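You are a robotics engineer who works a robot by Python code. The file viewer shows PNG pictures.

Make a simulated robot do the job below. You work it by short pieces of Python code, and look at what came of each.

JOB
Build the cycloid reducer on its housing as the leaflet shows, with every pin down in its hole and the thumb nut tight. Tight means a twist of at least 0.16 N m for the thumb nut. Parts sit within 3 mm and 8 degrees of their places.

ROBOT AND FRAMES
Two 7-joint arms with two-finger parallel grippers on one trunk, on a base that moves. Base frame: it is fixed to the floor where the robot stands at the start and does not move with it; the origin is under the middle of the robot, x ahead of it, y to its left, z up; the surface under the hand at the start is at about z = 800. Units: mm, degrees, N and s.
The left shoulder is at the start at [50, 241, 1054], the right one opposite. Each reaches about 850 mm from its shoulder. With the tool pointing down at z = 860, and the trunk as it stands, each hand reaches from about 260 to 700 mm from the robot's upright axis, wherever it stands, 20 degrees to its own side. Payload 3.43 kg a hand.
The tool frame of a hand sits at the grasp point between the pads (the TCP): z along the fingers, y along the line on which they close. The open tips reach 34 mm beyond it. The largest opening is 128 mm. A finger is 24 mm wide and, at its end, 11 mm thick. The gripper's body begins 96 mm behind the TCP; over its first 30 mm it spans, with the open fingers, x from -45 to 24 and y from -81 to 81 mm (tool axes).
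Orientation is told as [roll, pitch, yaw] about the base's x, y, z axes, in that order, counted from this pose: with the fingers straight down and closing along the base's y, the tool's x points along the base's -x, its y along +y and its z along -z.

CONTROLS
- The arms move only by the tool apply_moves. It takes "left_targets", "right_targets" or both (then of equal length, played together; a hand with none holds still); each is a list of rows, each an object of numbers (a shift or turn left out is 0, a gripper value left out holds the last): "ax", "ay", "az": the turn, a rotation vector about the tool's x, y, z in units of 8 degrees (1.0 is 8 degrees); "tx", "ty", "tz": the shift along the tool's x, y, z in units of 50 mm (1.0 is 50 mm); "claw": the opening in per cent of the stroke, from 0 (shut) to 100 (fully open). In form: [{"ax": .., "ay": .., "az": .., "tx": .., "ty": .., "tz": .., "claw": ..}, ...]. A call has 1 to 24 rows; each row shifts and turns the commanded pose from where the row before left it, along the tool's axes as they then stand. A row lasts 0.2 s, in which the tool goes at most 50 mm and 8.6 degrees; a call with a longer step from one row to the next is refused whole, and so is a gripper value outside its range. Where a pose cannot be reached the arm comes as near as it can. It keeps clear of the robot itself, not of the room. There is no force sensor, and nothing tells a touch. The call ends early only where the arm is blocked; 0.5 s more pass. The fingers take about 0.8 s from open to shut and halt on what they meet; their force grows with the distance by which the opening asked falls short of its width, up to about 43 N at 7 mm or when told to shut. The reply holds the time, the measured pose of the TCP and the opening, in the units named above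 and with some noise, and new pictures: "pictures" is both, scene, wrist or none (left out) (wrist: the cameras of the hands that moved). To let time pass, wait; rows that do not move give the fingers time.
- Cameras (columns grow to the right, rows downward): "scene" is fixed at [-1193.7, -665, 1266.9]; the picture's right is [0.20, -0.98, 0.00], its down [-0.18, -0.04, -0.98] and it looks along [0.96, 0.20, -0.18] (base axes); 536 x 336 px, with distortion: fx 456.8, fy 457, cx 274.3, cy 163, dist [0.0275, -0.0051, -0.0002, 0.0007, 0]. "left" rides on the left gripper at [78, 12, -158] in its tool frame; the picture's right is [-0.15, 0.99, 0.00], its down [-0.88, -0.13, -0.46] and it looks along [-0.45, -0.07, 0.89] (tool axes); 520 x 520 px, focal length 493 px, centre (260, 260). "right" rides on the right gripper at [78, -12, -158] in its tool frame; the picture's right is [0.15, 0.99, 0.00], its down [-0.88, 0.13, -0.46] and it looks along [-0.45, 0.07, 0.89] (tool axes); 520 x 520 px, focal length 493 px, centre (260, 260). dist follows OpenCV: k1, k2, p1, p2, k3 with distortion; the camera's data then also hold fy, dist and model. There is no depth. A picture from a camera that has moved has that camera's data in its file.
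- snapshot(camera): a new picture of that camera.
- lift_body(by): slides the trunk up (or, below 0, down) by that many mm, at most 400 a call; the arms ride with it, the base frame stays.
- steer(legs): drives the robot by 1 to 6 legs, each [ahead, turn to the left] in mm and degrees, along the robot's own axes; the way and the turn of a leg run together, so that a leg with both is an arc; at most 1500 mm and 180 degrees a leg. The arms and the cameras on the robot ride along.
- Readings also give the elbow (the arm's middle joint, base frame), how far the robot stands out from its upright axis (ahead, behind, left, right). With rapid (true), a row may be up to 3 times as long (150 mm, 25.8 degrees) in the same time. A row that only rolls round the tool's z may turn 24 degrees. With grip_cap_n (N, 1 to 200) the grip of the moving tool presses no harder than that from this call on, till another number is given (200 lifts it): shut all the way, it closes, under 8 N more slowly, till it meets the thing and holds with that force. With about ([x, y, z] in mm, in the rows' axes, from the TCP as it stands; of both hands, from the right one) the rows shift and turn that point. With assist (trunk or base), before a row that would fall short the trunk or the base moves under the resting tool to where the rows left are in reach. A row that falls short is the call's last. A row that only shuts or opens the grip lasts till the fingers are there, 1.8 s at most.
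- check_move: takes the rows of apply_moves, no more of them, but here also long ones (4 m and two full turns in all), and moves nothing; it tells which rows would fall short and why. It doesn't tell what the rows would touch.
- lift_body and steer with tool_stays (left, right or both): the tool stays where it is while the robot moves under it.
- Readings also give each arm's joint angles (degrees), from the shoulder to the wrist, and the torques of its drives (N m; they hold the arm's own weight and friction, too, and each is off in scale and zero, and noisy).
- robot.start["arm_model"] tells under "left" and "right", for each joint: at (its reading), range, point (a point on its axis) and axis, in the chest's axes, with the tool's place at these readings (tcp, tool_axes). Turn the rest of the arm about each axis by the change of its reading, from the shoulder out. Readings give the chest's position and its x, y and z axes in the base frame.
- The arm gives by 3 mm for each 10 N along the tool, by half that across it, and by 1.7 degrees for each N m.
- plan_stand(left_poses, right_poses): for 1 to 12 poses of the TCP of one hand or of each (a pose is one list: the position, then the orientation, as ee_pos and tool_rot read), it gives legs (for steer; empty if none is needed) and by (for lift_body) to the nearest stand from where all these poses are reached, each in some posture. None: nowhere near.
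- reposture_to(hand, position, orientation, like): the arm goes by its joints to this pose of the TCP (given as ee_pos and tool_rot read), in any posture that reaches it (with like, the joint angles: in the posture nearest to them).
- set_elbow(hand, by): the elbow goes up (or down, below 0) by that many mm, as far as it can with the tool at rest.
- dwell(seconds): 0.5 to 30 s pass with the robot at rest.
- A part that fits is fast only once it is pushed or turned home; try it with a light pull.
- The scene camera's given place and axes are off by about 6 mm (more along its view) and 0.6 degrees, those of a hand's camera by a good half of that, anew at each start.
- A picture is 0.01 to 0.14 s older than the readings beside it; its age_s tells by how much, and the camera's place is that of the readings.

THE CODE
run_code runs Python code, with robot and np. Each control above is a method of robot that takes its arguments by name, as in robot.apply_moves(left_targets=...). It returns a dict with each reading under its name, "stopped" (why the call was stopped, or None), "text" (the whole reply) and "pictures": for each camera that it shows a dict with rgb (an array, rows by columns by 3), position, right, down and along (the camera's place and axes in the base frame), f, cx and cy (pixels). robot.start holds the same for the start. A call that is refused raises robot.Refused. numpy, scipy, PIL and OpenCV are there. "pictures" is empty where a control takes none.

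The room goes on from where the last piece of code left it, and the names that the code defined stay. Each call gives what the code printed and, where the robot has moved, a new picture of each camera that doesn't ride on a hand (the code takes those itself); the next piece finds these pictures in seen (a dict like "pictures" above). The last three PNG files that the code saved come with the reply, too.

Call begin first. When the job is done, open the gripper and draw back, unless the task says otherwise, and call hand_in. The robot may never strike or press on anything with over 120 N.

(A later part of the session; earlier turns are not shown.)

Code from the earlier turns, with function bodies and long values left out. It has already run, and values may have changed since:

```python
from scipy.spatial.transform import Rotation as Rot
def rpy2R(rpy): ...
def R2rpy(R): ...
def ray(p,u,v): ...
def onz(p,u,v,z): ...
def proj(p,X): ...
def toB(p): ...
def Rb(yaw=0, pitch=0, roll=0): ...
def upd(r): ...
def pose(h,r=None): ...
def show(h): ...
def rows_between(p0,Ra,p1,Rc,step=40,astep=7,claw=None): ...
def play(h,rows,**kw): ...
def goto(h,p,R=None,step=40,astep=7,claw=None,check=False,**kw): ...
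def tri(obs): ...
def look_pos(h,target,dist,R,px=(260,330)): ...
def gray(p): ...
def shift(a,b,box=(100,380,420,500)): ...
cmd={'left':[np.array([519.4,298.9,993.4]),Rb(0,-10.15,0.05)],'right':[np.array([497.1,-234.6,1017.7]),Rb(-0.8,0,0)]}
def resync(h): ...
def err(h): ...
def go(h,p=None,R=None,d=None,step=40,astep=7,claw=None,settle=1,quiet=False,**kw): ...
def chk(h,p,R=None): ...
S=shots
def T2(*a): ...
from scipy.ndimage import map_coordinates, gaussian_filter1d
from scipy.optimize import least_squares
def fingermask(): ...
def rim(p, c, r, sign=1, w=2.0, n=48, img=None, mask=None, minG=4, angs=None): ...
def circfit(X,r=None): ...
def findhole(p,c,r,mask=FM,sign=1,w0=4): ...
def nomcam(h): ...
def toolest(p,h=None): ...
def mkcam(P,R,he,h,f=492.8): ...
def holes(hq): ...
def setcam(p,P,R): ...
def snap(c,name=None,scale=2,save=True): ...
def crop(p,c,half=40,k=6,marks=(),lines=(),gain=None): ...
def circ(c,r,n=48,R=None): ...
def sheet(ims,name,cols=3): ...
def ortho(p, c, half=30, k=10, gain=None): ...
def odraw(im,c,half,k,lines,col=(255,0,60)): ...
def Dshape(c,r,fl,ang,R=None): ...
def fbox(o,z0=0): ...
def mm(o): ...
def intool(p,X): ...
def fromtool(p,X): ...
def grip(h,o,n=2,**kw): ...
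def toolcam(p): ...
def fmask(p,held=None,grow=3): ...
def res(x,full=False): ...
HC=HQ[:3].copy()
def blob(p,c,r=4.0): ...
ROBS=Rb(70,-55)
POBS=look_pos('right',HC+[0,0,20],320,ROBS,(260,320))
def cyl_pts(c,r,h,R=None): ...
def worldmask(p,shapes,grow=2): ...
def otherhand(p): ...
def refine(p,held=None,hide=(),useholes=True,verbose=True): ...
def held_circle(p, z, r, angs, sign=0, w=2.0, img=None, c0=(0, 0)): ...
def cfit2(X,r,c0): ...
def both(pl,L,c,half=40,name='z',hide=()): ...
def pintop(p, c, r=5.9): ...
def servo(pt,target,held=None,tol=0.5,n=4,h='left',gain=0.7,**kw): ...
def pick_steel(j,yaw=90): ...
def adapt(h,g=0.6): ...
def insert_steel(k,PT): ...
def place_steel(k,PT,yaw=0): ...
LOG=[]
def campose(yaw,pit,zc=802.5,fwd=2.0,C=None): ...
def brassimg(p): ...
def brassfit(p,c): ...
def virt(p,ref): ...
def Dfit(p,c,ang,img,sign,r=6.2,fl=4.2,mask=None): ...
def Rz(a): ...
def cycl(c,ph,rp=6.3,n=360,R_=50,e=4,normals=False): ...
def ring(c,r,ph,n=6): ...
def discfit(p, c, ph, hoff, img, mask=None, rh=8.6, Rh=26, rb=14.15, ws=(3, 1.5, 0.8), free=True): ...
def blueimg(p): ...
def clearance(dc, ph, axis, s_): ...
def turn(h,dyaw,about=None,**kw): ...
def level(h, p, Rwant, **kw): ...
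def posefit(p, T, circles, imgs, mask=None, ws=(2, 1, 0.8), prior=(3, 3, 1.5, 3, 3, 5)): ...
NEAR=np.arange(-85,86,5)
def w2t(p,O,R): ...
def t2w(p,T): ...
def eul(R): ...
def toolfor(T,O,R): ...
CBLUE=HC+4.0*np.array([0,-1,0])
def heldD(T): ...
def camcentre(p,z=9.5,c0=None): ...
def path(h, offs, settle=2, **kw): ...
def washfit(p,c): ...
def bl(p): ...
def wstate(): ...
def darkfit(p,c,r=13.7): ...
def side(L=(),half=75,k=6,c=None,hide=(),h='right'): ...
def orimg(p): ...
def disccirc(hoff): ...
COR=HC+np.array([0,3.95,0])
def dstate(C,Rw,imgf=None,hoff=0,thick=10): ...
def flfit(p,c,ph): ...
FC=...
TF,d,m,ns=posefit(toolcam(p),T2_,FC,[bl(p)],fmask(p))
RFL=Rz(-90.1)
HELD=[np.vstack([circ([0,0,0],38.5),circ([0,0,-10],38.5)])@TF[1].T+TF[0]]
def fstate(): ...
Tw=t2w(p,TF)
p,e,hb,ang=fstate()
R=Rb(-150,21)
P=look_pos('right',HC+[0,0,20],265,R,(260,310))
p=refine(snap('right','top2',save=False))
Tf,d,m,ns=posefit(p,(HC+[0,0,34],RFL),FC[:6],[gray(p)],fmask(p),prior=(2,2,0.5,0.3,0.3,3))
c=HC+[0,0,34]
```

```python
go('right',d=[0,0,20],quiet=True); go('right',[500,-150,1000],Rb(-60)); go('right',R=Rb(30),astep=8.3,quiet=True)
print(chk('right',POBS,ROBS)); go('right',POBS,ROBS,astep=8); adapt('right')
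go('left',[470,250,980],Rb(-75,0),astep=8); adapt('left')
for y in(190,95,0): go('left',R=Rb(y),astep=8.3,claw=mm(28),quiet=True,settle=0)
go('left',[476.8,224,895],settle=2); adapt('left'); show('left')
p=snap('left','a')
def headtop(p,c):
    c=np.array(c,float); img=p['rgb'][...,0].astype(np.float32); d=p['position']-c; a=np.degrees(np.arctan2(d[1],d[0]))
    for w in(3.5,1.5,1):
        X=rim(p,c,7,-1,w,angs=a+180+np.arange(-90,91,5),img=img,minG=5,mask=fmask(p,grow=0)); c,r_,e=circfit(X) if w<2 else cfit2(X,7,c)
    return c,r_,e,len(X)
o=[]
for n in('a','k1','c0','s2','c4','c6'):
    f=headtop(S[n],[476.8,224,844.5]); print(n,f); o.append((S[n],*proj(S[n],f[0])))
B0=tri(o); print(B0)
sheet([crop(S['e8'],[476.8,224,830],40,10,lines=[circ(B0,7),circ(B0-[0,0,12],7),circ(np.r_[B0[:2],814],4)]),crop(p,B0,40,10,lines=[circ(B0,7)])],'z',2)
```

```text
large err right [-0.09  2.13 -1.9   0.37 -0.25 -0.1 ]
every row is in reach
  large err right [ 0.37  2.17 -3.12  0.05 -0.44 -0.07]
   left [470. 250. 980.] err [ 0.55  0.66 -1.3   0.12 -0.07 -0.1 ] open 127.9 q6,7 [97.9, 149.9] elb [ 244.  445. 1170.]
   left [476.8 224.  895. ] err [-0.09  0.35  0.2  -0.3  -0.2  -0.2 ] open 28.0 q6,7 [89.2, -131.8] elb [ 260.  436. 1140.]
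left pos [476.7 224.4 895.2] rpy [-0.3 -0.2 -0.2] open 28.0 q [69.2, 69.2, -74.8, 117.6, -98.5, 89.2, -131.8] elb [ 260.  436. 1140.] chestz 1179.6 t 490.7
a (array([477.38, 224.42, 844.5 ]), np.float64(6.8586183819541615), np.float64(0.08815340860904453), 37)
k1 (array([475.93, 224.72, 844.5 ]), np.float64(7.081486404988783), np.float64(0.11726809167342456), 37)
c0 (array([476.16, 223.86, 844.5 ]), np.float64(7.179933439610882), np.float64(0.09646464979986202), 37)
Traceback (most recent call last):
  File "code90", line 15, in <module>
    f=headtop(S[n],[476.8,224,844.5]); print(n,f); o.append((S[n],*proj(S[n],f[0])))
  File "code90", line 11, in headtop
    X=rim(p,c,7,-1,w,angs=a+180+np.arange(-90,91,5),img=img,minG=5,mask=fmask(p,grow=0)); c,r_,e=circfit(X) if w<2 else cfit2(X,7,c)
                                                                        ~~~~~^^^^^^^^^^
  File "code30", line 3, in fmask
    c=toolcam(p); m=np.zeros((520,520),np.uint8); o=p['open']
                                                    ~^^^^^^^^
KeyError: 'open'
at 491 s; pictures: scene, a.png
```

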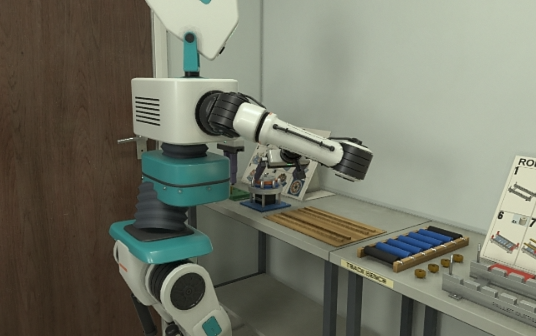

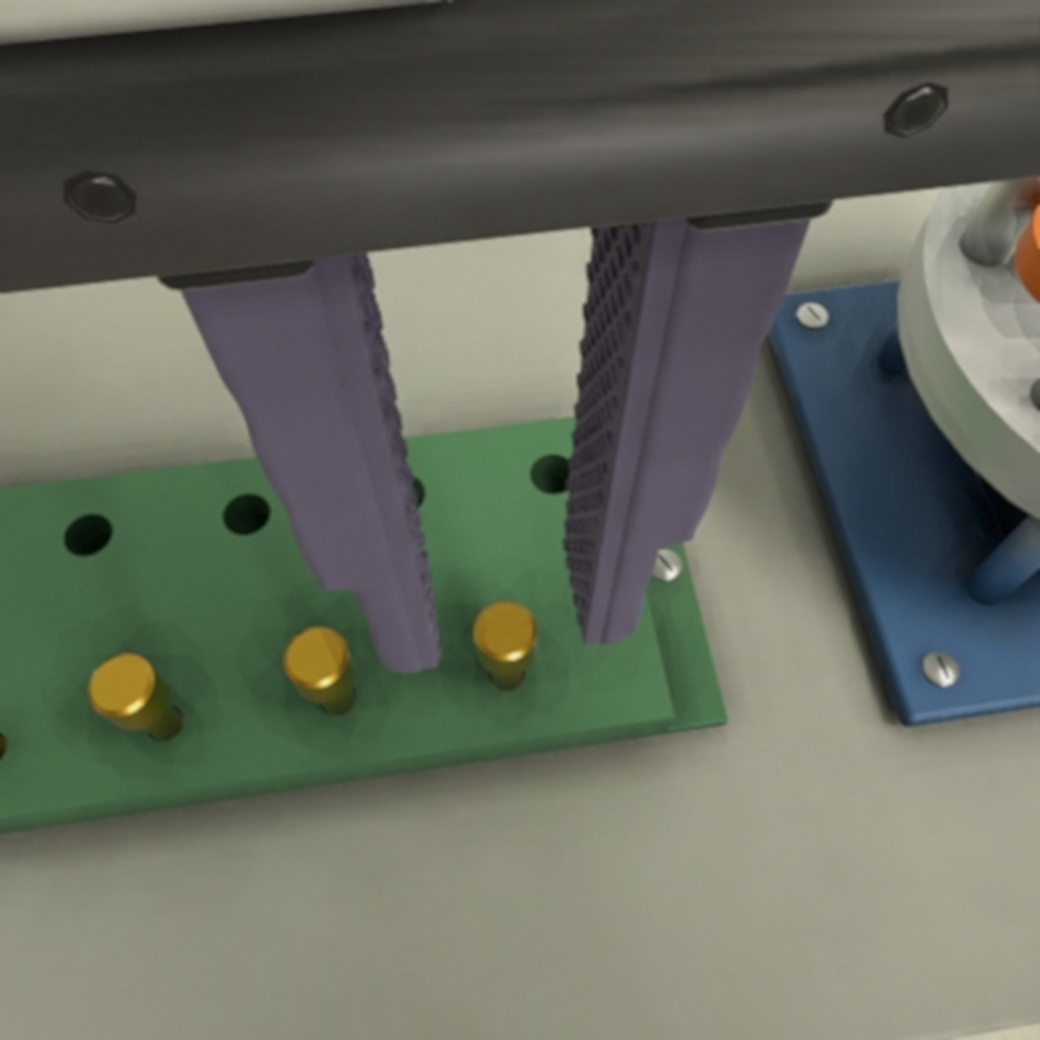

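```python
for n,pp in S.items(): pp.setdefault('open',128)
o=[]
for n in('a','k1','c0','s2','c4','c6'):
    f=headtop(S[n],[476.8,224,844.5]); print(n,f); o.append((S[n],*proj(S[n],f[0])))
B0=tri(o); print(B0)
sheet([crop(S['e8'],[476.8,224,830],40,10,lines=[circ(B0,7),circ(B0-[0,0,12],7),circ(np.r_[B0[:2],814],4)]),crop(p,B0,40,10,lines=[circ(B0,7),circ(np.r_[B0[:2],814],4)])],'z',2)
```

```text
a (array([477.38, 224.42, 844.5 ]), np.float64(6.8586183819541615), np.float64(0.08815340860904453), 37)
k1 (array([475.93, 224.72, 844.5 ]), np.float64(7.081486404988783), np.float64(0.11726809167342456), 37)
c0 (array([476.16, 223.86, 844.5 ]), np.float64(7.179933439610882), np.float64(0.09646464979986202), 37)
s2 (array([476.28, 222.73, 844.5 ]), np.float64(6.849253438178462), np.float64(0.07448510547136689), 37)
c4 (array([476.97, 226.06, 844.5 ]), np.float64(6.900293972558608), np.float64(0.08812876086921761), 37)
c6 (array([476.87, 225.75, 844.5 ]), np.float64(6.7031296752872285), np.float64(0.04427383034223897), 19)
[476.49 224.36 845.9 ]
at 491 s; pictures: z.png
```

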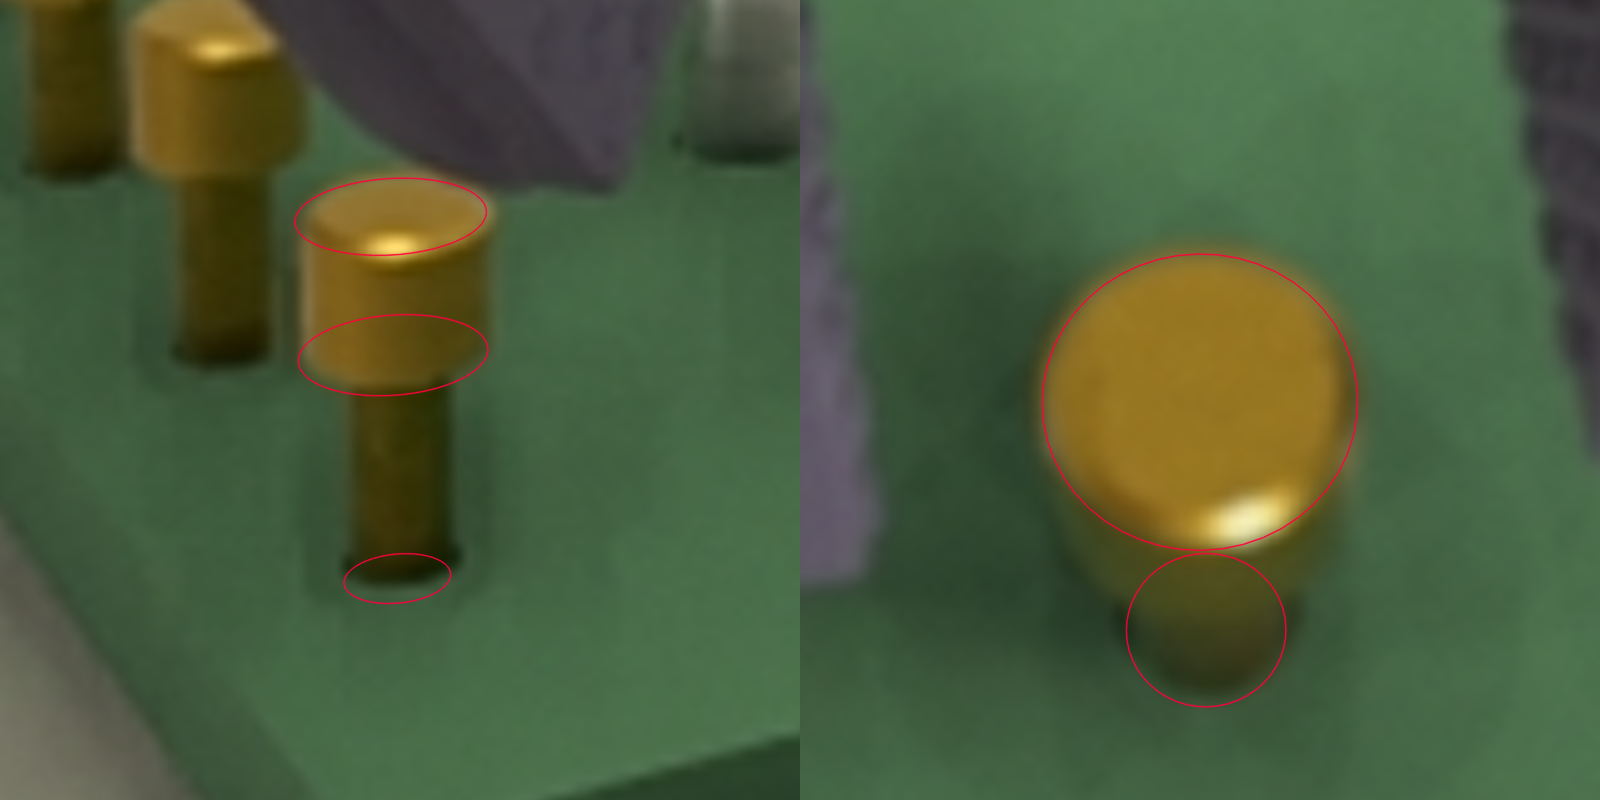

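```python
BR=[np.array([476.6,224.4+42*k,846.]) for k in range(6)]
def pick_brass(j,yaw=0,at=False):
    R=Rb(yaw)
    if not at:
        go('left',[BR[j][0],BR[j][1],965],R,claw=mm(28),quiet=True,astep=8); adapt('left')
        go('left',[BR[j][0],BR[j][1],887],settle=2,quiet=True)
    for i in range(3):
        p=snap('left'); f=headtop(p,BR[j]); t=intool(p,f[0]); print('   head',f[0],round(f[1],2),f[3],'in tool',t)
        assert f[3]>20 and np.linalg.norm(f[0]-BR[j])<3.5
        e=f[0]-fromtool(p,[0,0,t[2]]); e[2]=0
        if np.linalg.norm(e)<0.7 or i==2: break
        go('left',d=e*0.9,settle=2,quiet=True)
    go('left',d=e*0.5+[0,0,870.5-p['P'][2]],step=8,settle=2,quiet=True); p1=snap('left')
    o=grip('left',0,grip_cap_n=20); p=snap('left'); zt=(p['P'][2]+p1['P'][2])/2-846
    assert 11.5<o<14.5,o
    go('left',d=[0,0,22],step=6,settle=0,quiet=True); go('left',d=[0,0,110],quiet=True); adapt('left')
    print('   open',o,'zt',round(zt,2)); return zt
zt=pick_brass(0,at=True)
FH=ring(Tf[0],27.13,eul(Tf[1])[2]); print(FH-HC)
go('left',FH[3]+[0,0,zt+42.5+30],Rb(0)); adapt('left'); go('left',FH[3]+[0,0,zt+42.5+16],settle=2)
HELD=[cyl_pts([0,0,zt-1],7.5,45)]
pl=refine(snap('left'),held=HELD); pr=refine(snap('right'),hide=[fromtool(pl,HELD[0])])
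L=[fromtool(pl,circ([0,0,zt],7)),fromtool(pl,circ([0,0,zt+11.5],7)),fromtool(pl,circ([0,0,zt+41],4))]
sheet([crop(pl,fromtool(pl,[0,0,zt+22]),45,10,lines=L),crop(pr,fromtool(pl,[0,0,zt+25]),45,10,lines=L)],'z',2)
```

```text
head [476.83 224.49 846.  ] 6.79 37 in tool [ 0.61  0.26 49.07]
  large err left [-0.11 -2.94 -1.55 -0.3  -0.2  -0.2 ]
   open 12.8 zt 24.44
[[ -0.09 -26.93  33.97]
 [ 23.33 -13.22  33.97]
 [ 23.17  13.91  33.97]
 [ -0.41  27.33  33.97]
 [-23.82  13.63  33.97]
 [-23.66 -13.5   33.97]]
   left [ 522.09   82.37 1006.48] err [-1.87 -0.11  1.12 -0.3  -0.2  -0.2 ] open 12.8 q6,7 [103.1, -113.9] elb [ 383.  343. 1175.]
   left [522.09  82.37 992.48] err [-1.36  0.07  1.22 -0.3  -0.2  -0.2 ] open 12.8 q6,7 [101.6, -114.2] elb [ 383.  345. 1167.]
   refine left [ 0.93  0.86 -0.46  0.05 -0.03  0.02] [106, 24, 24] med 0.16
   refine right [-0.01 -0.75 -0.21 -0.04  0.02 -0.  ] [37, 24, 14, 24] med 0.29
at 499 s; pictures: scene, z.png
```

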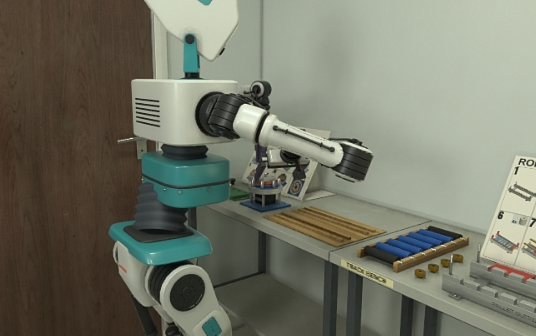

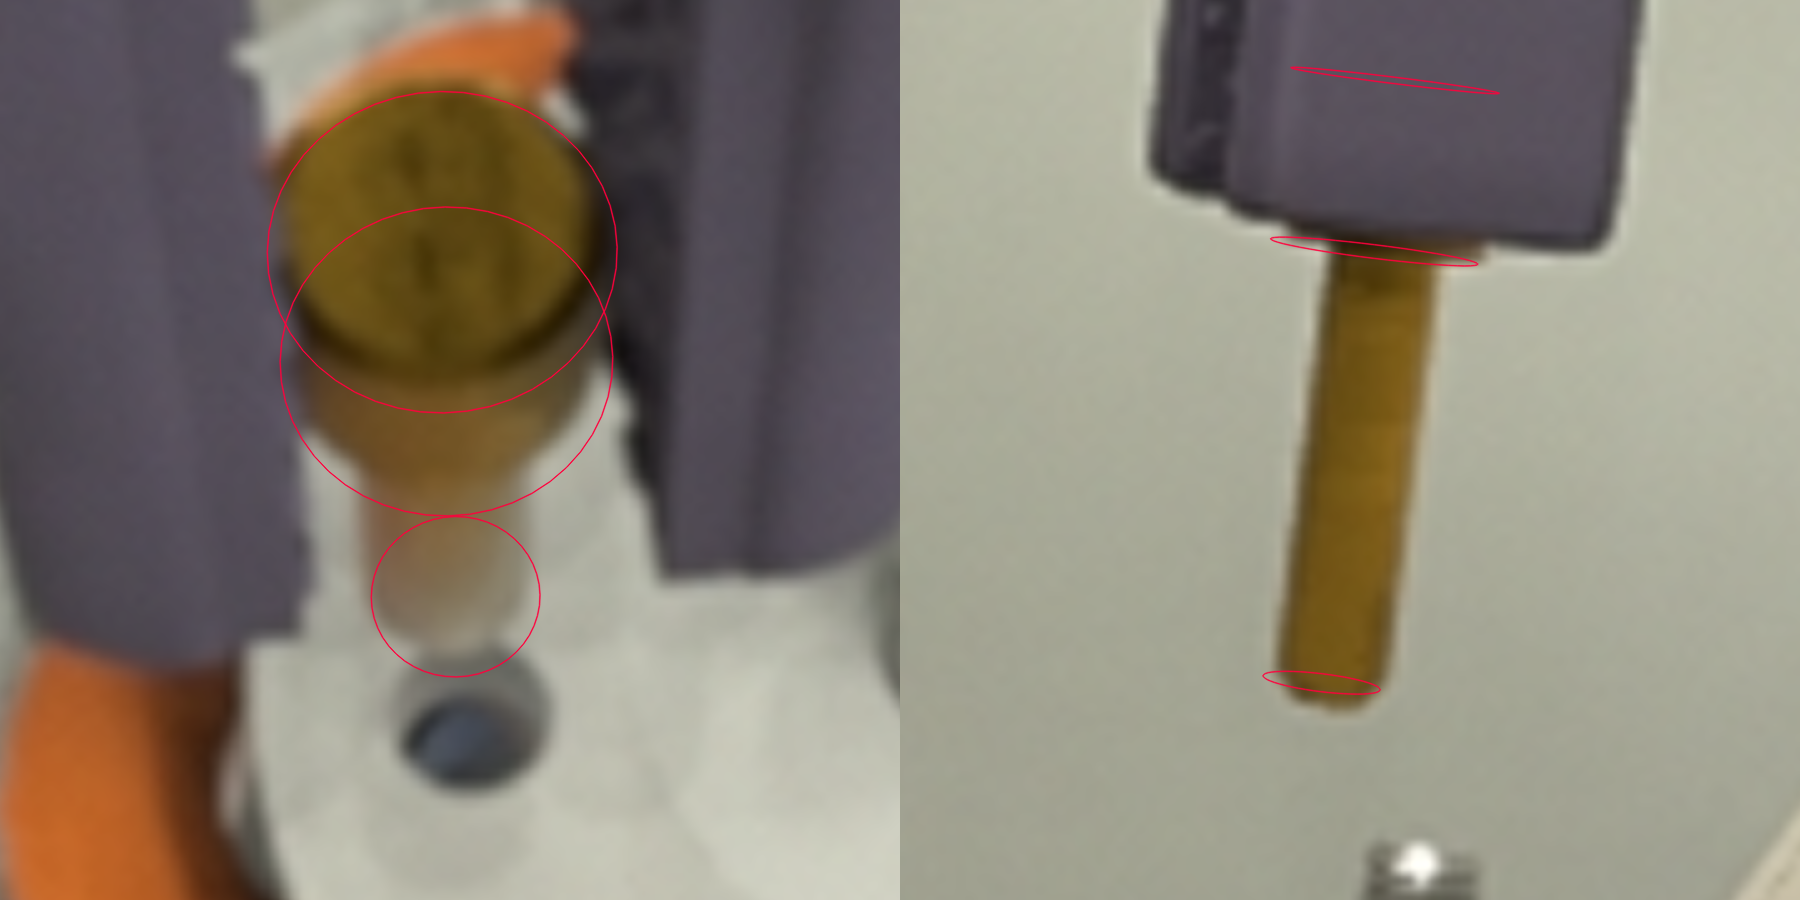

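```python
def shank_edges(cam,pl,zs,a,b,img,w):
    # centre line of the shank in picture 'cam'; a,b: tool points at the shank's top and tip
    out=[]
    for z_ in zs:
        t=(z_-a[2])/(b[2]-a[2]); X=fromtool(pl,a+t*(b-a)); ax=pl['RR']@(b-a); n=np.cross(ax,X-cam['position']); n/=np.linalg.norm(n)
        ed=[]
        for sg in(-1,1):
            ss=sg*np.arange(3.8-w,3.8+w,0.05); uv=proj(cam,X+np.outer(ss,n))
            d=gaussian_filter1d(map_coordinates(img,[uv[:,1],uv[:,0]],order=3,prefilter=False),3,order=1)*20
            k=np.argmax(d)
            if 2<k<len(ss)-3 and d[k]>4: ed.append(ss[k])
        if len(ed)==2 and 6.4<ed[1]-ed[0]<8.6: out.append((t,pl['RR'].T@n,pl['RR'].T@n@(a+t*(b-a))+np.mean(ed),ed[1]-ed[0]))
    return out
def measure_brass(zt):
    go('left',HC+[0,27,34+zt+42.5+20],Rb(0),astep=8,settle=2,quiet=True)
    held=[cyl_pts([0,0,zt-1],7.5,45)]
    pl=refine(snap('left'),held=held,verbose=False); pr=refine(snap('right'),hide=[fromtool(pl,held[0])],verbose=False)
    a=np.array([0,0.2,zt+12]); b=np.array([0,0.3,zt+42.5])
    for w in(2.5,1.2):
        E1=shank_edges(pr,pl,zt+np.arange(15,40,1.5),a,b,bl(pr),w); E2=shank_edges(pl,pl,zt+np.arange(31,39,1.0),a,b,bl(pl),w)
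        def f(q):
            A=np.r_[q[:2],a[2]];B=np.r_[q[2:],b[2]]
            return np.r_[[(n@(A+t*(B-A))-m)/0.1 for t,n,m,_ in E1+E2],(q[1]-0.2)/0.15,(q[3]-q[1])/0.3]
        s=least_squares(f,np.r_[a[:2],b[:2]],loss='soft_l1'); a[:2]=s.x[:2]; b[:2]=s.x[2:]
    print('   shank top',a,'tip',b,len(E1),len(E2),'width',np.mean([e[3] for e in E1]).round(2),'res',np.median(np.abs(s.fun)).round(2))
    L=[fromtool(pl,circ(a,3.8)),fromtool(pl,circ(b-[0,0,1],3.8))]
    LOG.extend([crop(pl,fromtool(pl,[0,0,zt+24]),32,6,lines=L),crop(pr,fromtool(pl,[0,0,zt+27]),32,6,lines=L)])
    assert len(E1)>8
    return a,b
bfilled=set()
def flange_now(p,held):
    global Tf,FH
    hide=[cyl_pts(HC+[0,0,34],4.5,14)]+[cyl_pts(FH[k],7.5,13) for k in bfilled]
    cs=[(c_,4.05,1,NEAR,0) for i,c_ in enumerate(ring([0,0,0],27.13,0)) if i not in bfilled]
    T,d,m,ns=posefit(p,(np.r_[Tf[0][:2],HC[2]+34],Rz(eul(Tf[1])[2])),cs,[gray(p)],fmask(p,held,grow=1)|worldmask(p,hide,1),ws=(1.5,0.8),prior=(0.4,0.4,0.01,0.01,0.01,1.0))
    Tf=T; FH=ring(T[0],27.13,eul(T[1])[2]); return ns
def place_brass(k,a,b):
    yaw={0:0,3:0,1:60,4:60,2:120,5:120}[k]; held=[cyl_pts([a[0],0,a[2]-13],7.3,13),cyl_pts([(a[0]+b[0])/2,b[1],a[2]],4.3,31)]
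    ax=(b-a)/np.linalg.norm(b-a); R=Rb(yaw); v_=np.cross(R@ax,[0,0,-1]); R=Rot.from_rotvec(v_).as_matrix()@R
    go('left',FH[k]+[0,0,22]-R@b,R,astep=8,settle=2,quiet=True); adapt('left')
    p=refine(snap('left'),held=held,verbose=False); print('   flange',flange_now(p,held),Tf[0]-HC,eul(Tf[1])[2])
    v_=np.cross(p['RR']@ax,[0,0,-1]); Rc=Rot.from_rotvec(v_).as_matrix(); X=fromtool(p,b)
    go('left',cmd['left'][0]+cmd['left'][1]@b-Rc@cmd['left'][1]@b+(FH[k]+[0,0,4.5]-X),Rc@cmd['left'][1],step=8,settle=2,quiet=True)
    for tr in range(4):
        p,X,e=servo(b,FH[k],held,tol=0.45,n=5); dz0=p['P'][2]-cmd['left'][0][2]
        go('left',d=e*0.5+[0,0,FH[k][2]-3-X[2]],step=2.5,settle=2,quiet=True)
        p=refine(snap('left'),held=held,verbose=False); X=fromtool(p,b); print('   entered',X-FH[k])
        if X[2]<FH[k][2]-1.7: break
        go('left',d=[0,0,7],settle=2,quiet=True)
    else: raise RuntimeError('not entering')
    for dep in(8,14,20,26,31.5):
        e=FH[k]-X; e[2]=0
        go('left',d=e*0.4+[0,0,FH[k][2]-dep-X[2]],step=3,settle=2,quiet=True)
        p=refine(snap('left'),held=held,verbose=False); X=fromtool(p,b); push=p['P'][2]-cmd['left'][0][2]-dz0
        print('   depth',X-FH[k],'push',round(push,2))
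        if push>2.8 and dep<31:
            LOG.append(side(half=32,k=6,c=FH[k]+[0,0,10])); raise RuntimeError('stuck')
    LOG.append(crop(toolcam(p),a-[0,0,4],32,6,lines=[circ(a-[0,0,12],7)]))
    assert X[2]-FH[k][2]<-29.3
    go('left',d=[0,0,1],quiet=True,settle=0); grip('left',19.5,n=1); go('left',d=[0,0,25],step=8,quiet=True); bfilled.add(k); adapt('left')
    LOG.append(side([circ(FH[k]+[0,0,12],6.5),circ(FH[k],7)],half=32,k=6,c=FH[k]+[0,0,6]))
    go('left',d=[0,0,25],quiet=True)
LOG=[]
try:
    a,b=measure_brass(zt); place_brass(3,a,b)
finally:
    if LOG: sheet(LOG,'z',4)
```

```text
shank top [-0.75  0.26 36.44] tip [-0.6   0.32 66.94] 17 8 width 7.55 res 0.21
   flange [35, 18, 35, 35, 35] [-0.26  0.19 34.  ] -89.75004695999921
   servo 0 err [-0.17 -0.83] height 5.06
   servo 1 err [-0.2  -0.96] height 5.1
   servo 2 err [ 0.39 -0.26] height 4.92
   servo 3 err [-0.47  0.5 ] height 4.75
   servo 4 err [0.13 1.23] height 4.63
   entered [-0.    0.51 -2.48]
   depth [-0.08  0.29 -8.15] push 0.37
   depth [  0.02   0.18 -13.75] push 0.62
   depth [  0.07   0.29 -20.52] push 0.1
  large err left [ 1.74  2.76  0.72 -0.33  0.15 -0.2 ]
   depth [  0.22   0.3  -25.92] push 0.18
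   depth [ -0.58   0.16 -31.85] push -0.18
at 514 s; pictures: scene, z.png
```

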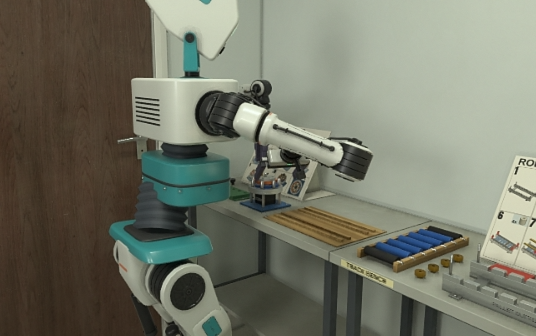

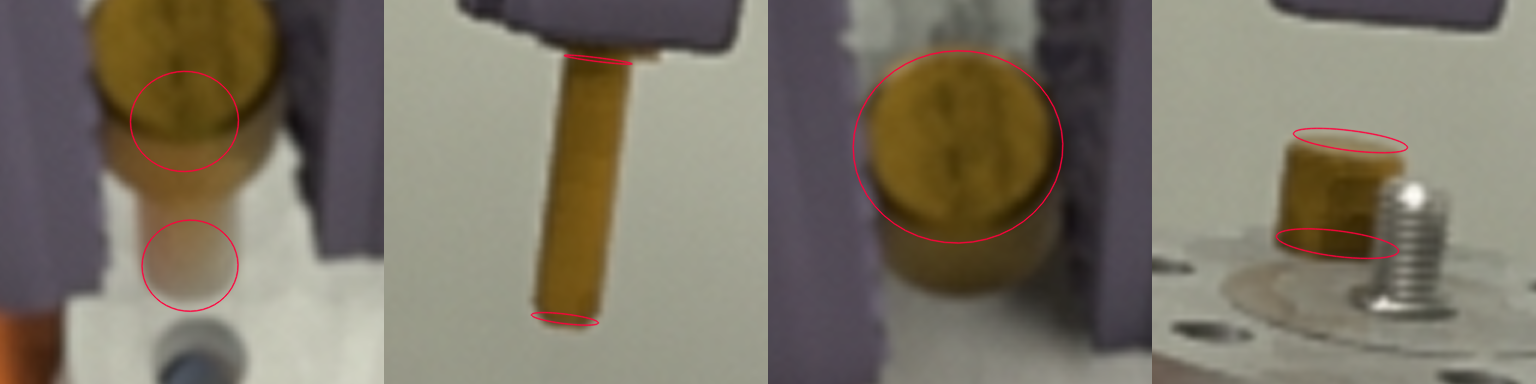

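```python
LOG=[]
try:
    for j,k,y in[(1,0,0),(2,2,60)]:
        zt=pick_brass(j,y); a,b=measure_brass(zt); place_brass(k,a,b)
finally:
    if LOG: sheet(LOG,'z',4)
```

```text
large err left [ 3.49 -0.89 -0.9  -0.3   0.   -0.3 ]
   head [478.17 265.92 846.  ] 6.62 37 in tool [-1.66 -0.   39.65]
   head [477.22 266.73 846.  ] 6.77 37 in tool [-0.1   0.65 39.41]
  large err left [-1.39  2.39 -1.29 -0.3   0.   -0.2 ]
   open 13.0 zt 24.88
   shank top [ 0.11  0.01 36.88] tip [ 0.06 -0.78 67.38] 17 7 width 7.57 res 0.23
   flange [35, 35, 35, 35] [-0.04  0.23 34.  ] -88.9456347293869
   servo 0 err [-0.22  0.24] height 5.44
   entered [ 0.52 -0.71 -3.87]
   depth [-0.21 -0.1  -7.63] push -0.5
   depth [ -0.09  -0.44 -14.16] push -0.66
   depth [  0.14  -0.44 -19.58] push -0.24
   depth [  0.34  -0.45 -25.49] push 0.28
   depth [  0.04  -0.48 -31.49] push 0.29
   head [477.27 307.84 846.  ] 7.22 37 in tool [ 1.3  -1.55 40.5 ]
   head [476.84 307.64 846.  ] 7.24 37 in tool [ 1.17  0.41 40.41]
   head [478.24 306.77 846.  ] 7.24 37 in tool [-0.05  0.27 40.7 ]
  large err left [ 3.05  0.87 -0.1  -0.19 -0.12 -0.4 ]
   open 13.0 zt 24.05
   shank top [ 0.85  0.42 36.05] tip [ 0.82  0.88 66.55] 17 7 width 7.59 res 0.26
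   flange [35, 35, 35, 35] [-0.29 -0.01 34.  ] -88.01848721014832
   servo 0 err [-0.06 -0.58] height 4.08
   servo 1 err [-0.07 -0.69] height 4.95
   servo 2 err [0.58 0.09] height 4.99
   servo 3 err [-0.16  0.86] height 4.91
   servo 4 err [-0.89  0.06] height 4.67
   entered [ 0.13  0.47 -2.68]
   depth [ 0.26  0.25 -8.21] push 0.11
   depth [  0.16   0.23 -14.44] push -0.33
   depth [ -0.2   -0.12 -19.58] push 0.08
   depth [ -0.01  -0.63 -26.13] push -0.04
   depth [ -0.61   0.31 -31.4 ] push 0.07
at 566 s; pictures: scene, z.png
```

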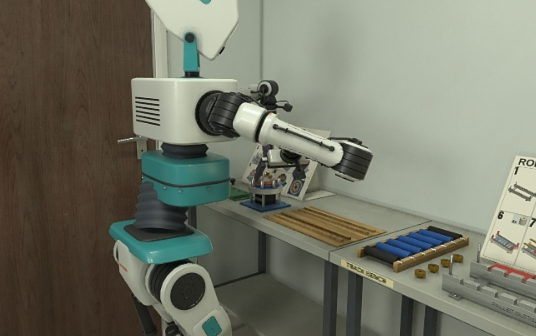

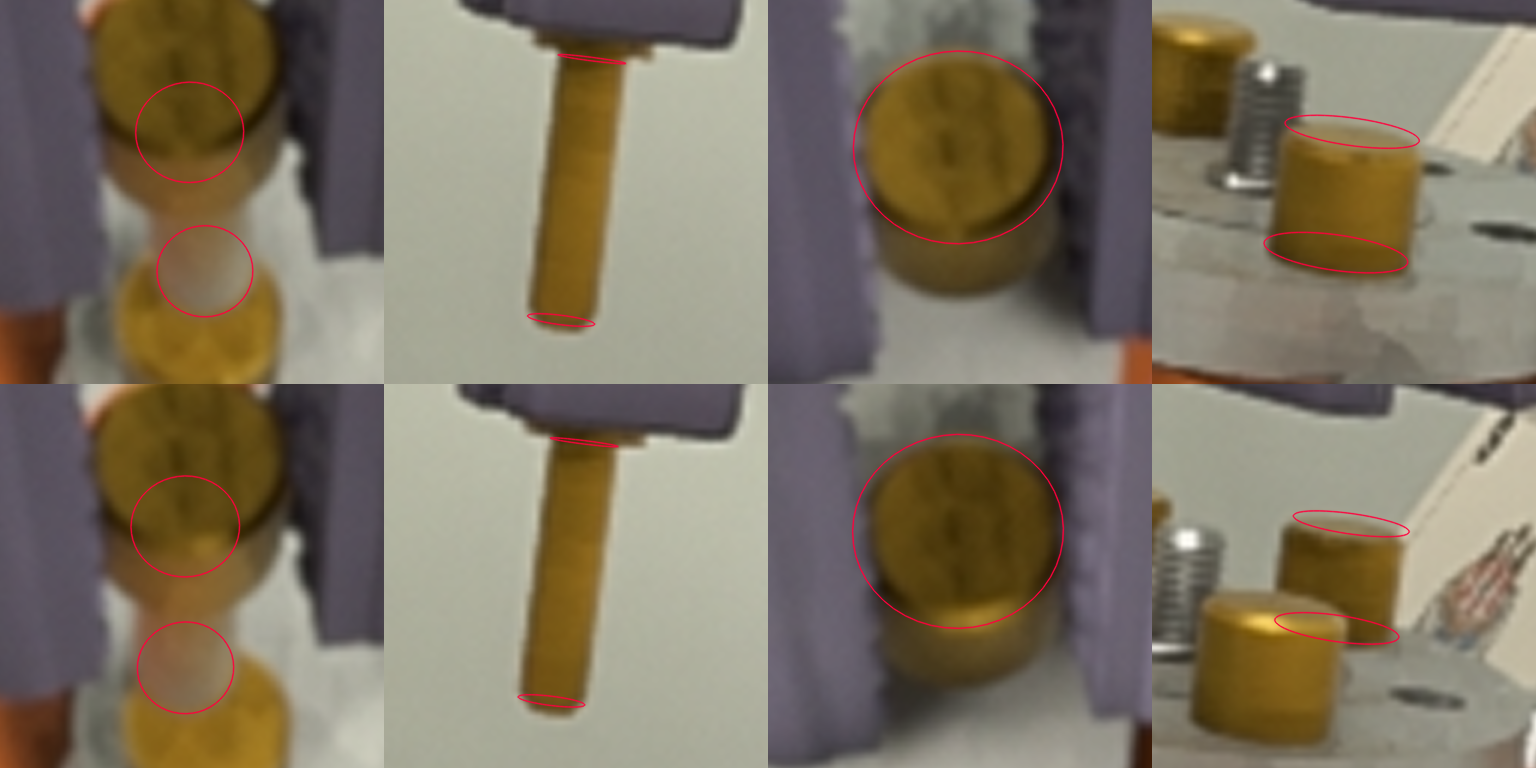

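```python
def measure_brass(zt):
    go('left',HC+[0,27,34+zt+42.5+22],Rb(0),astep=8,settle=2,quiet=True)
    held=[cyl_pts([0,0,zt-1],7.5,45)]
    pl=refine(snap('left'),held=held,verbose=False); pr=refine(snap('right'),hide=[fromtool(pl,held[0])],verbose=False)
    a=np.array([0,0.25,zt+12]); b=np.array([0,0.3,zt+42.5])
    for w in(2.5,1.2):
        E1=shank_edges(pr,pl,zt+np.arange(15,40,1.5),a,b,bl(pr),w)
        def f(q):
            A=np.r_[q[0],a[1:]];B=np.r_[q[1],b[1:]]
            return np.array([(n@(A+t*(B-A))-m)/0.1 for t,n,m,_ in E1])
        s=least_squares(f,[a[0],b[0]],loss='soft_l1'); a[0],b[0]=s.x
    print('   shank top',a,'tip',b,len(E1),'width',np.mean([e[3] for e in E1]).round(2),'res',np.median(np.abs(s.fun)).round(2))
    L=[fromtool(pl,circ(a,3.8)),fromtool(pl,circ(b-[0,0,1],3.8))]
    LOG.extend([crop(pl,fromtool(pl,[0,0,zt+24]),32,6,lines=L),crop(pr,fromtool(pl,[0,0,zt+27]),32,6,lines=L)])
    assert len(E1)>8
    return a,b
LOG=[]
try:
    for j,k,y in[(3,4,90),(4,5,90),(5,1,90)]:
        zt=pick_brass(j,y); a,b=measure_brass(zt); place_brass(k,a,b)
finally:
    if LOG: sheet(LOG,'z',4)
```

```text
head [477.9  350.06 846.  ] 7.04 37 in tool [ 3.24  0.7  40.21]
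   head [477.51 350.   846.  ] 6.88 37 in tool [ 0.   -0.37 40.15]
   open 12.7 zt 24.43
   shank top [ 0.03  0.25 36.43] tip [-0.3   0.3  66.93] 17 width 7.57 res 0.03
   flange [35, 35, 35] [-0.14  0.02 34.  ] -87.17739888342335
   servo 0 err [-0.45 -0.07] height 4.42
   servo 1 err [-0.41 -0.15] height 4.57
   entered [-0.86  0.25 -2.81]
   depth [-0.76  0.36 -8.4 ] push -0.21
   depth [  0.01   0.04 -13.24] push 0.56
   depth [ -0.54   0.35 -20.66] push -0.1
   depth [ -0.53   0.52 -25.64] push 0.26
   depth [  0.09   0.01 -31.  ] push 0.76
   head [476.77 390.86 846.  ] 6.73 37 in tool [ 0.85  2.22 40.66]
  large err left [ 3.11 -1.39  0.    0.1   0.1   0.  ]
   head [477.62 390.99 846.  ] 6.91 37 in tool [ 0.01 -0.42 40.61]
  large err left [ 0.66 -2.77 -0.39  0.1   0.1   0.  ]
  large err left [ 2.86 -1.81  1.21  0.    0.1   0.  ]
   open 12.4 zt 24.46
  large err left [-3.51 -0.03 -2.02 -0.1  -0.2  -0.4 ]
   shank top [-1.29  0.25 36.46] tip [-1.36  0.3  66.96] 17 width 7.59 res 0.17
  large err left [-3.11  0.19 -0.83 -0.17 -0.22 -0.1 ]
   flange [35, 35] [ 0.21 -0.22 34.  ] -87.24890688568654
   servo 0 err [ 0.5  -0.41] height 3.76
   servo 1 err [ 0.41 -0.34] height 4.56
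   servo 2 err [ 0.4  -0.28] height 4.55
   servo 3 err [-0.42  0.42] height 4.46
   servo 4 err [-0.4   0.38] height 4.47
   entered [-0.38 -0.18 -3.26]
   depth [-0.13  0.06 -7.64] push 0.1
   depth [ -0.06   0.01 -14.24] push -0.14
   depth [ -0.02   0.22 -19.63] push 0.23
   depth [  0.37  -0.04 -25.49] push 0.74
   depth [  0.27   0.03 -31.8 ] push 0.44
   head [476.39 433.34 846.  ] 6.79 37 in tool [ 0.79 -0.51 40.59]
   head [477.03 433.55 846.  ] 6.87 37 in tool [ 0.69  0.22 39.84]
   head [476.71 433.54 846.  ] 6.79 37 in tool [-0.46 -0.33 40.13]
   open 12.5 zt 24.92
   shank top [ 0.36  0.25 36.92] tip [-0.01  0.3  67.42] 17 width 7.6 res 0.23
   flange [35] [ 0.4   0.21 34.  ] -85.86668214937244
   servo 0 err [ 0.84 -0.38] height 6.05
   servo 1 err [0.12 0.25] height 6.1
   entered [-0.24  0.51 -3.49]
   depth [-0.06  0.39 -8.77] push -1.26
   depth [ -0.04   0.48 -14.51] push -1.77
   depth [ -0.32  -0.26 -19.96] push -1.74
   depth [  0.02  -0.05 -26.13] push -1.87
   depth [  0.07  -0.11 -31.47] push -1.84
at 650 s; pictures: scene, z.png
```

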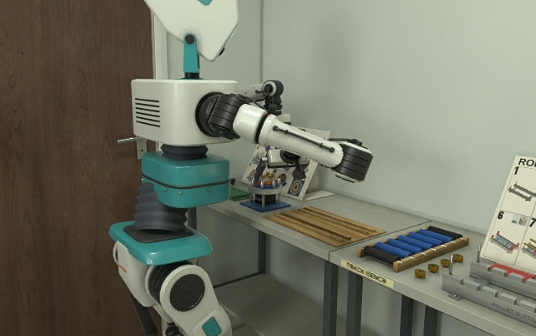

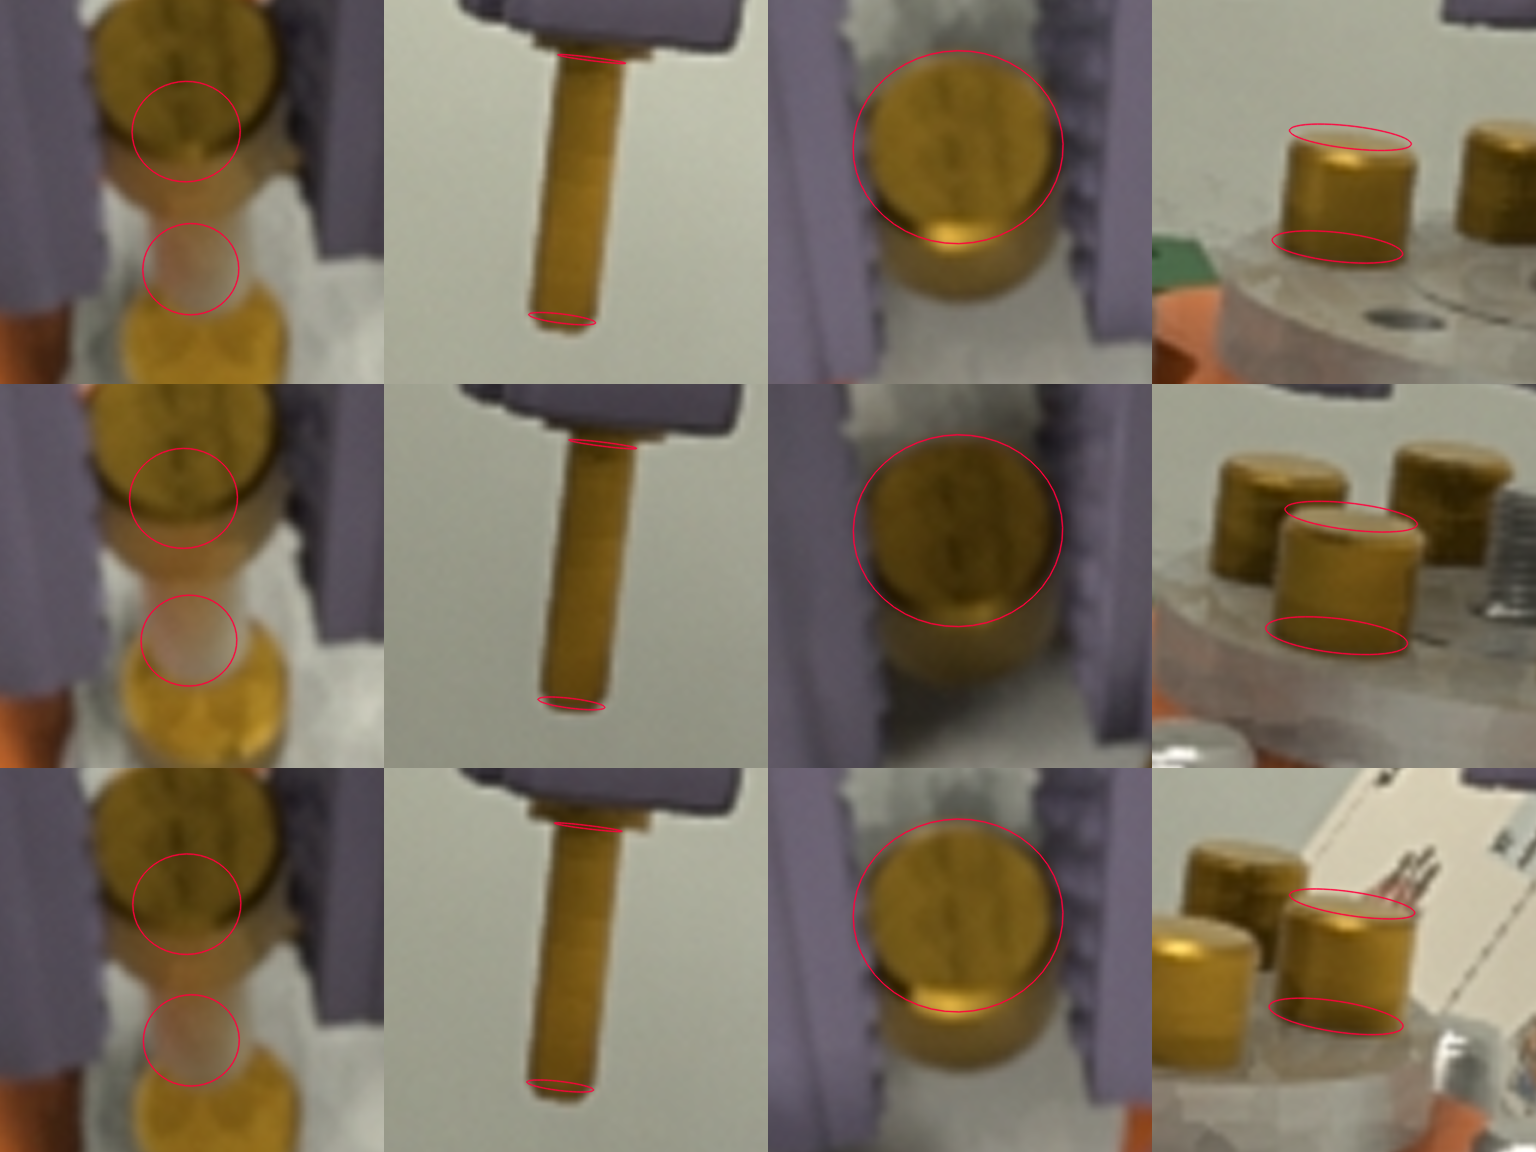

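```python
EXTRA=[np.vstack([cycl(CBLUE,-90,n=72),cycl(COR+[0,0,24],0,n=72),circ(HC+[0,0,34],38.5),circ(HC+[0,0,46],35)])]
def topview(h,name,yaw=200,dist=265):
    R=Rb(yaw,21); P=look_pos(h,HC+[0,0,20],dist,R,(260,300)); go(h,P,R,claw=100,settle=2,astep=8)
    return refine(snap(h,name,save=False))
def heads(p,ph=-88):
    out=[]
    for c in ring(HC+[0,0,44.8],27.1,ph):
        for w in(3,1.5): X=rim(p,c,7,-1,w,img=brassimg(p),mask=fmask(p)); c,r_,e=circfit(X)
        out.append(c-HC)
    out=np.array(out); ang=(np.degrees(np.arctan2(out[:,1],out[:,0]))-(-90+60*np.arange(6))+180)%360-180
    return out[:,:2],ang,np.linalg.norm(out[:,:2],axis=1)
p=topview('left','top3',yaw=180,dist=285); print(*heads(p),sep='\n')
c=HC+[0,0,34]; im1=ortho(p,c,66,7)
go('left',[540,300,1000],Rb(90),claw=mm(60),astep=8); adapt('left'); go('left',[600,410,930],Rb(90),settle=2); show('left')
p=snap('left','n1')
sheet([im1,crop(S['e8'],[607,416,815],30,15)],'z',2)
```

```text
large err left [-0.55  2.81  0.81 -0.19 -0.1  -0.27]
   refine left [-0.29 -0.54 -0.54 -0.04  0.02  0.01] [144, 13, 18, 17, 24] med 0.21
[[  2.49 -26.57]
 [ 25.2  -11.26]
 [ 22.98  15.13]
 [ -0.96  27.17]
 [-23.34  12.13]
 [-21.73 -14.65]]
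[5.34 5.92 3.36 2.02 2.54 3.98]
[26.69 27.6  27.51 27.18 26.3  26.21]
   left [ 540.  300. 1000.] err [-0.19  2.45 -0.2  -0.1   0.   -0.1 ] open 75.4 q6,7 [102.6, -60.0] elb [ 277.  432. 1172.]
   left [600. 410. 930.] err [ 2.38 -0.2   0.5  -0.3   0.1  -0.1 ] open 59.6 q6,7 [92.5, -85.2] elb [ 303.  416. 1154.]
left pos [602.4 409.8 930.5] rpy [ 0.1  0.3 89.9] open 59.6 q [80.2, 62.0, -76.6, 66.9, -95.9, 92.5, -85.2] elb [ 303.  416. 1154.] chestz 1178.6 t 658.2
at 658 s; pictures: scene, n1.png, z.png
```

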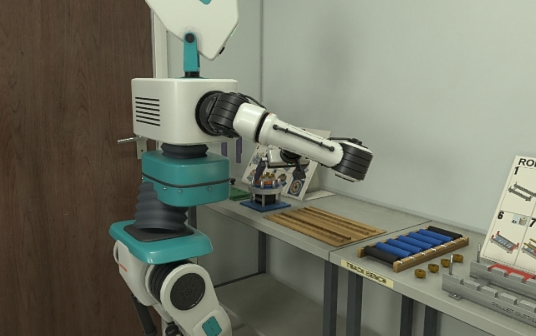

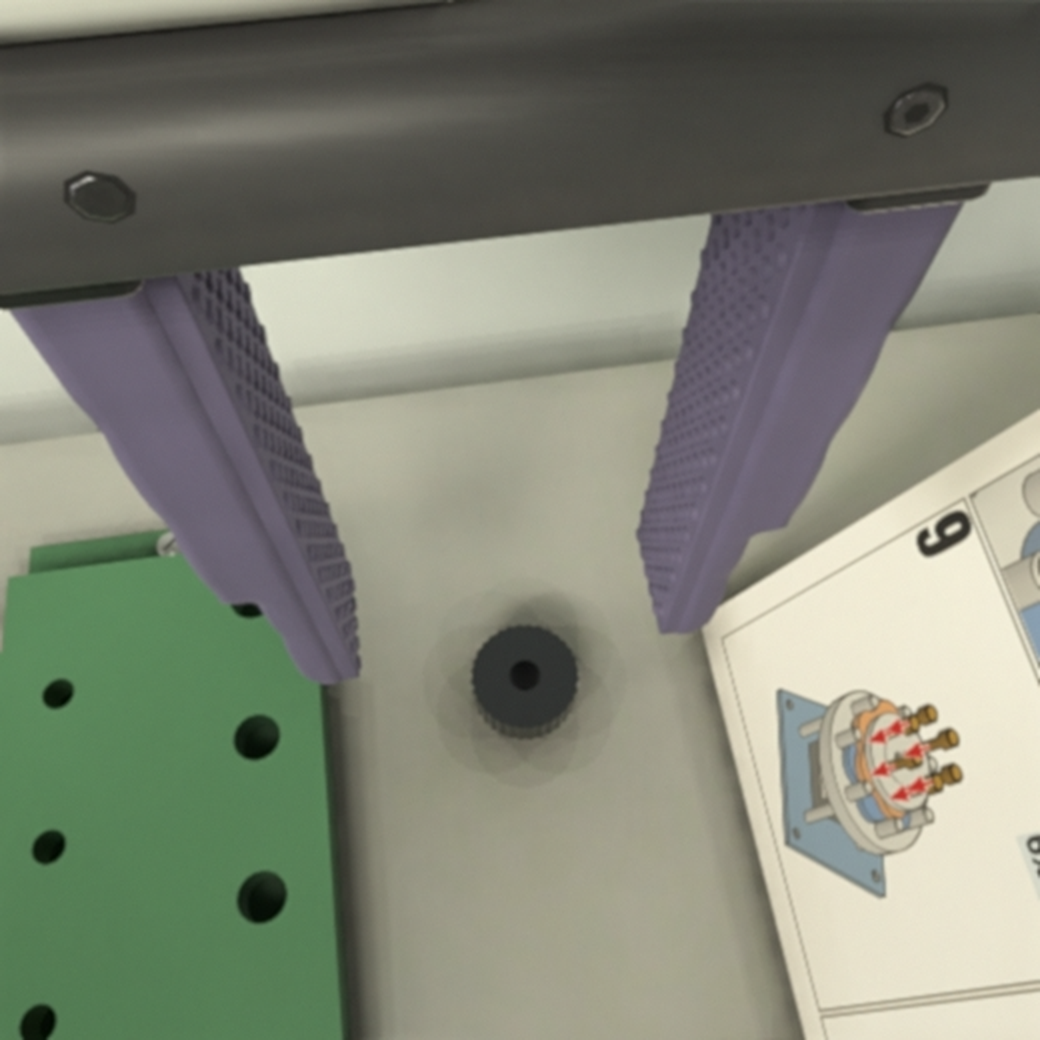

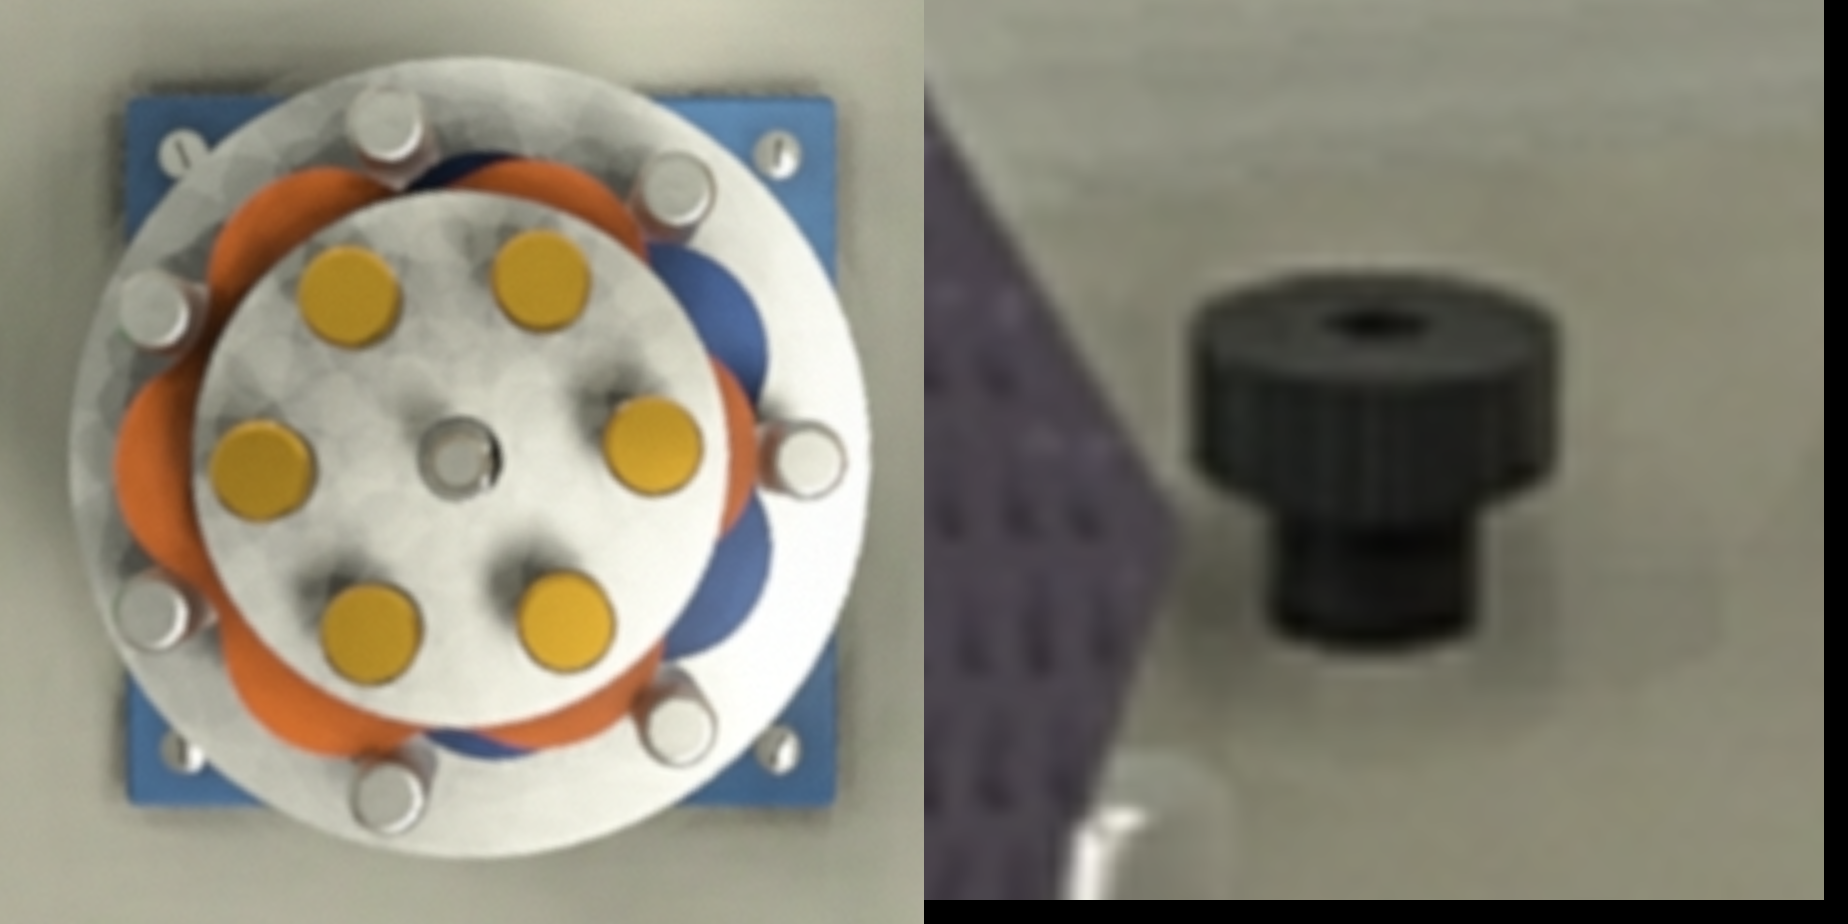

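```python
N0=T2(('n1',525,675),('k2',469,397),('e8',249,509)); print(N0)
sheet([crop(S['e8'],N0-[0,0,12],30,15,lines=[circ(N0,14),circ(N0-[0,0,12],14),circ(N0-[0,0,24],8)])],'z2',1)
go('left',[540,300,1000]); go('left',HC+[0,0,110],Rb(92),claw=mm(90)); adapt('left')
go('left',HC+[0,0,34+34+6],settle=2)
for i in range(3):
    p=refine(snap('left'),verbose=False); e=HC+[0,0,34+28.7]-p['P']; print(e,R2rpy(p['RR']))
    if i==2: break
    go('left',d=e+[0,0,3 if i==0 else 0],step=4,settle=2,quiet=True)
sheet([crop(p,HC+[0,0,34],130,3),side(half=130,k=3)],'z',2)
```

```text
[607.57 416.78 824.53]
  large err left [-2.11 -0.38  2.9  -0.2   0.   -0.1 ]
  large err left [-2.79 -1.74 -0.87  0.01 -0.4  -0.1 ]
   left [522.5   55.04 949.57] err [ 0.43 -1.36 -1.17  0.1  -0.1  -0.2 ] open 89.6 q6,7 [97.8, -19.6] elb [ 395.  322. 1147.]
[ -0.25   0.71 -11.06] [-0.13 -0.1  91.75]
[-0.93 -1.57 -3.59] [-0.2  -0.02 91.82]
[ 0.41 -0.08 -0.04] [-0.14 -0.01 91.8 ]
at 664 s; pictures: scene, z2.png, z.png
```

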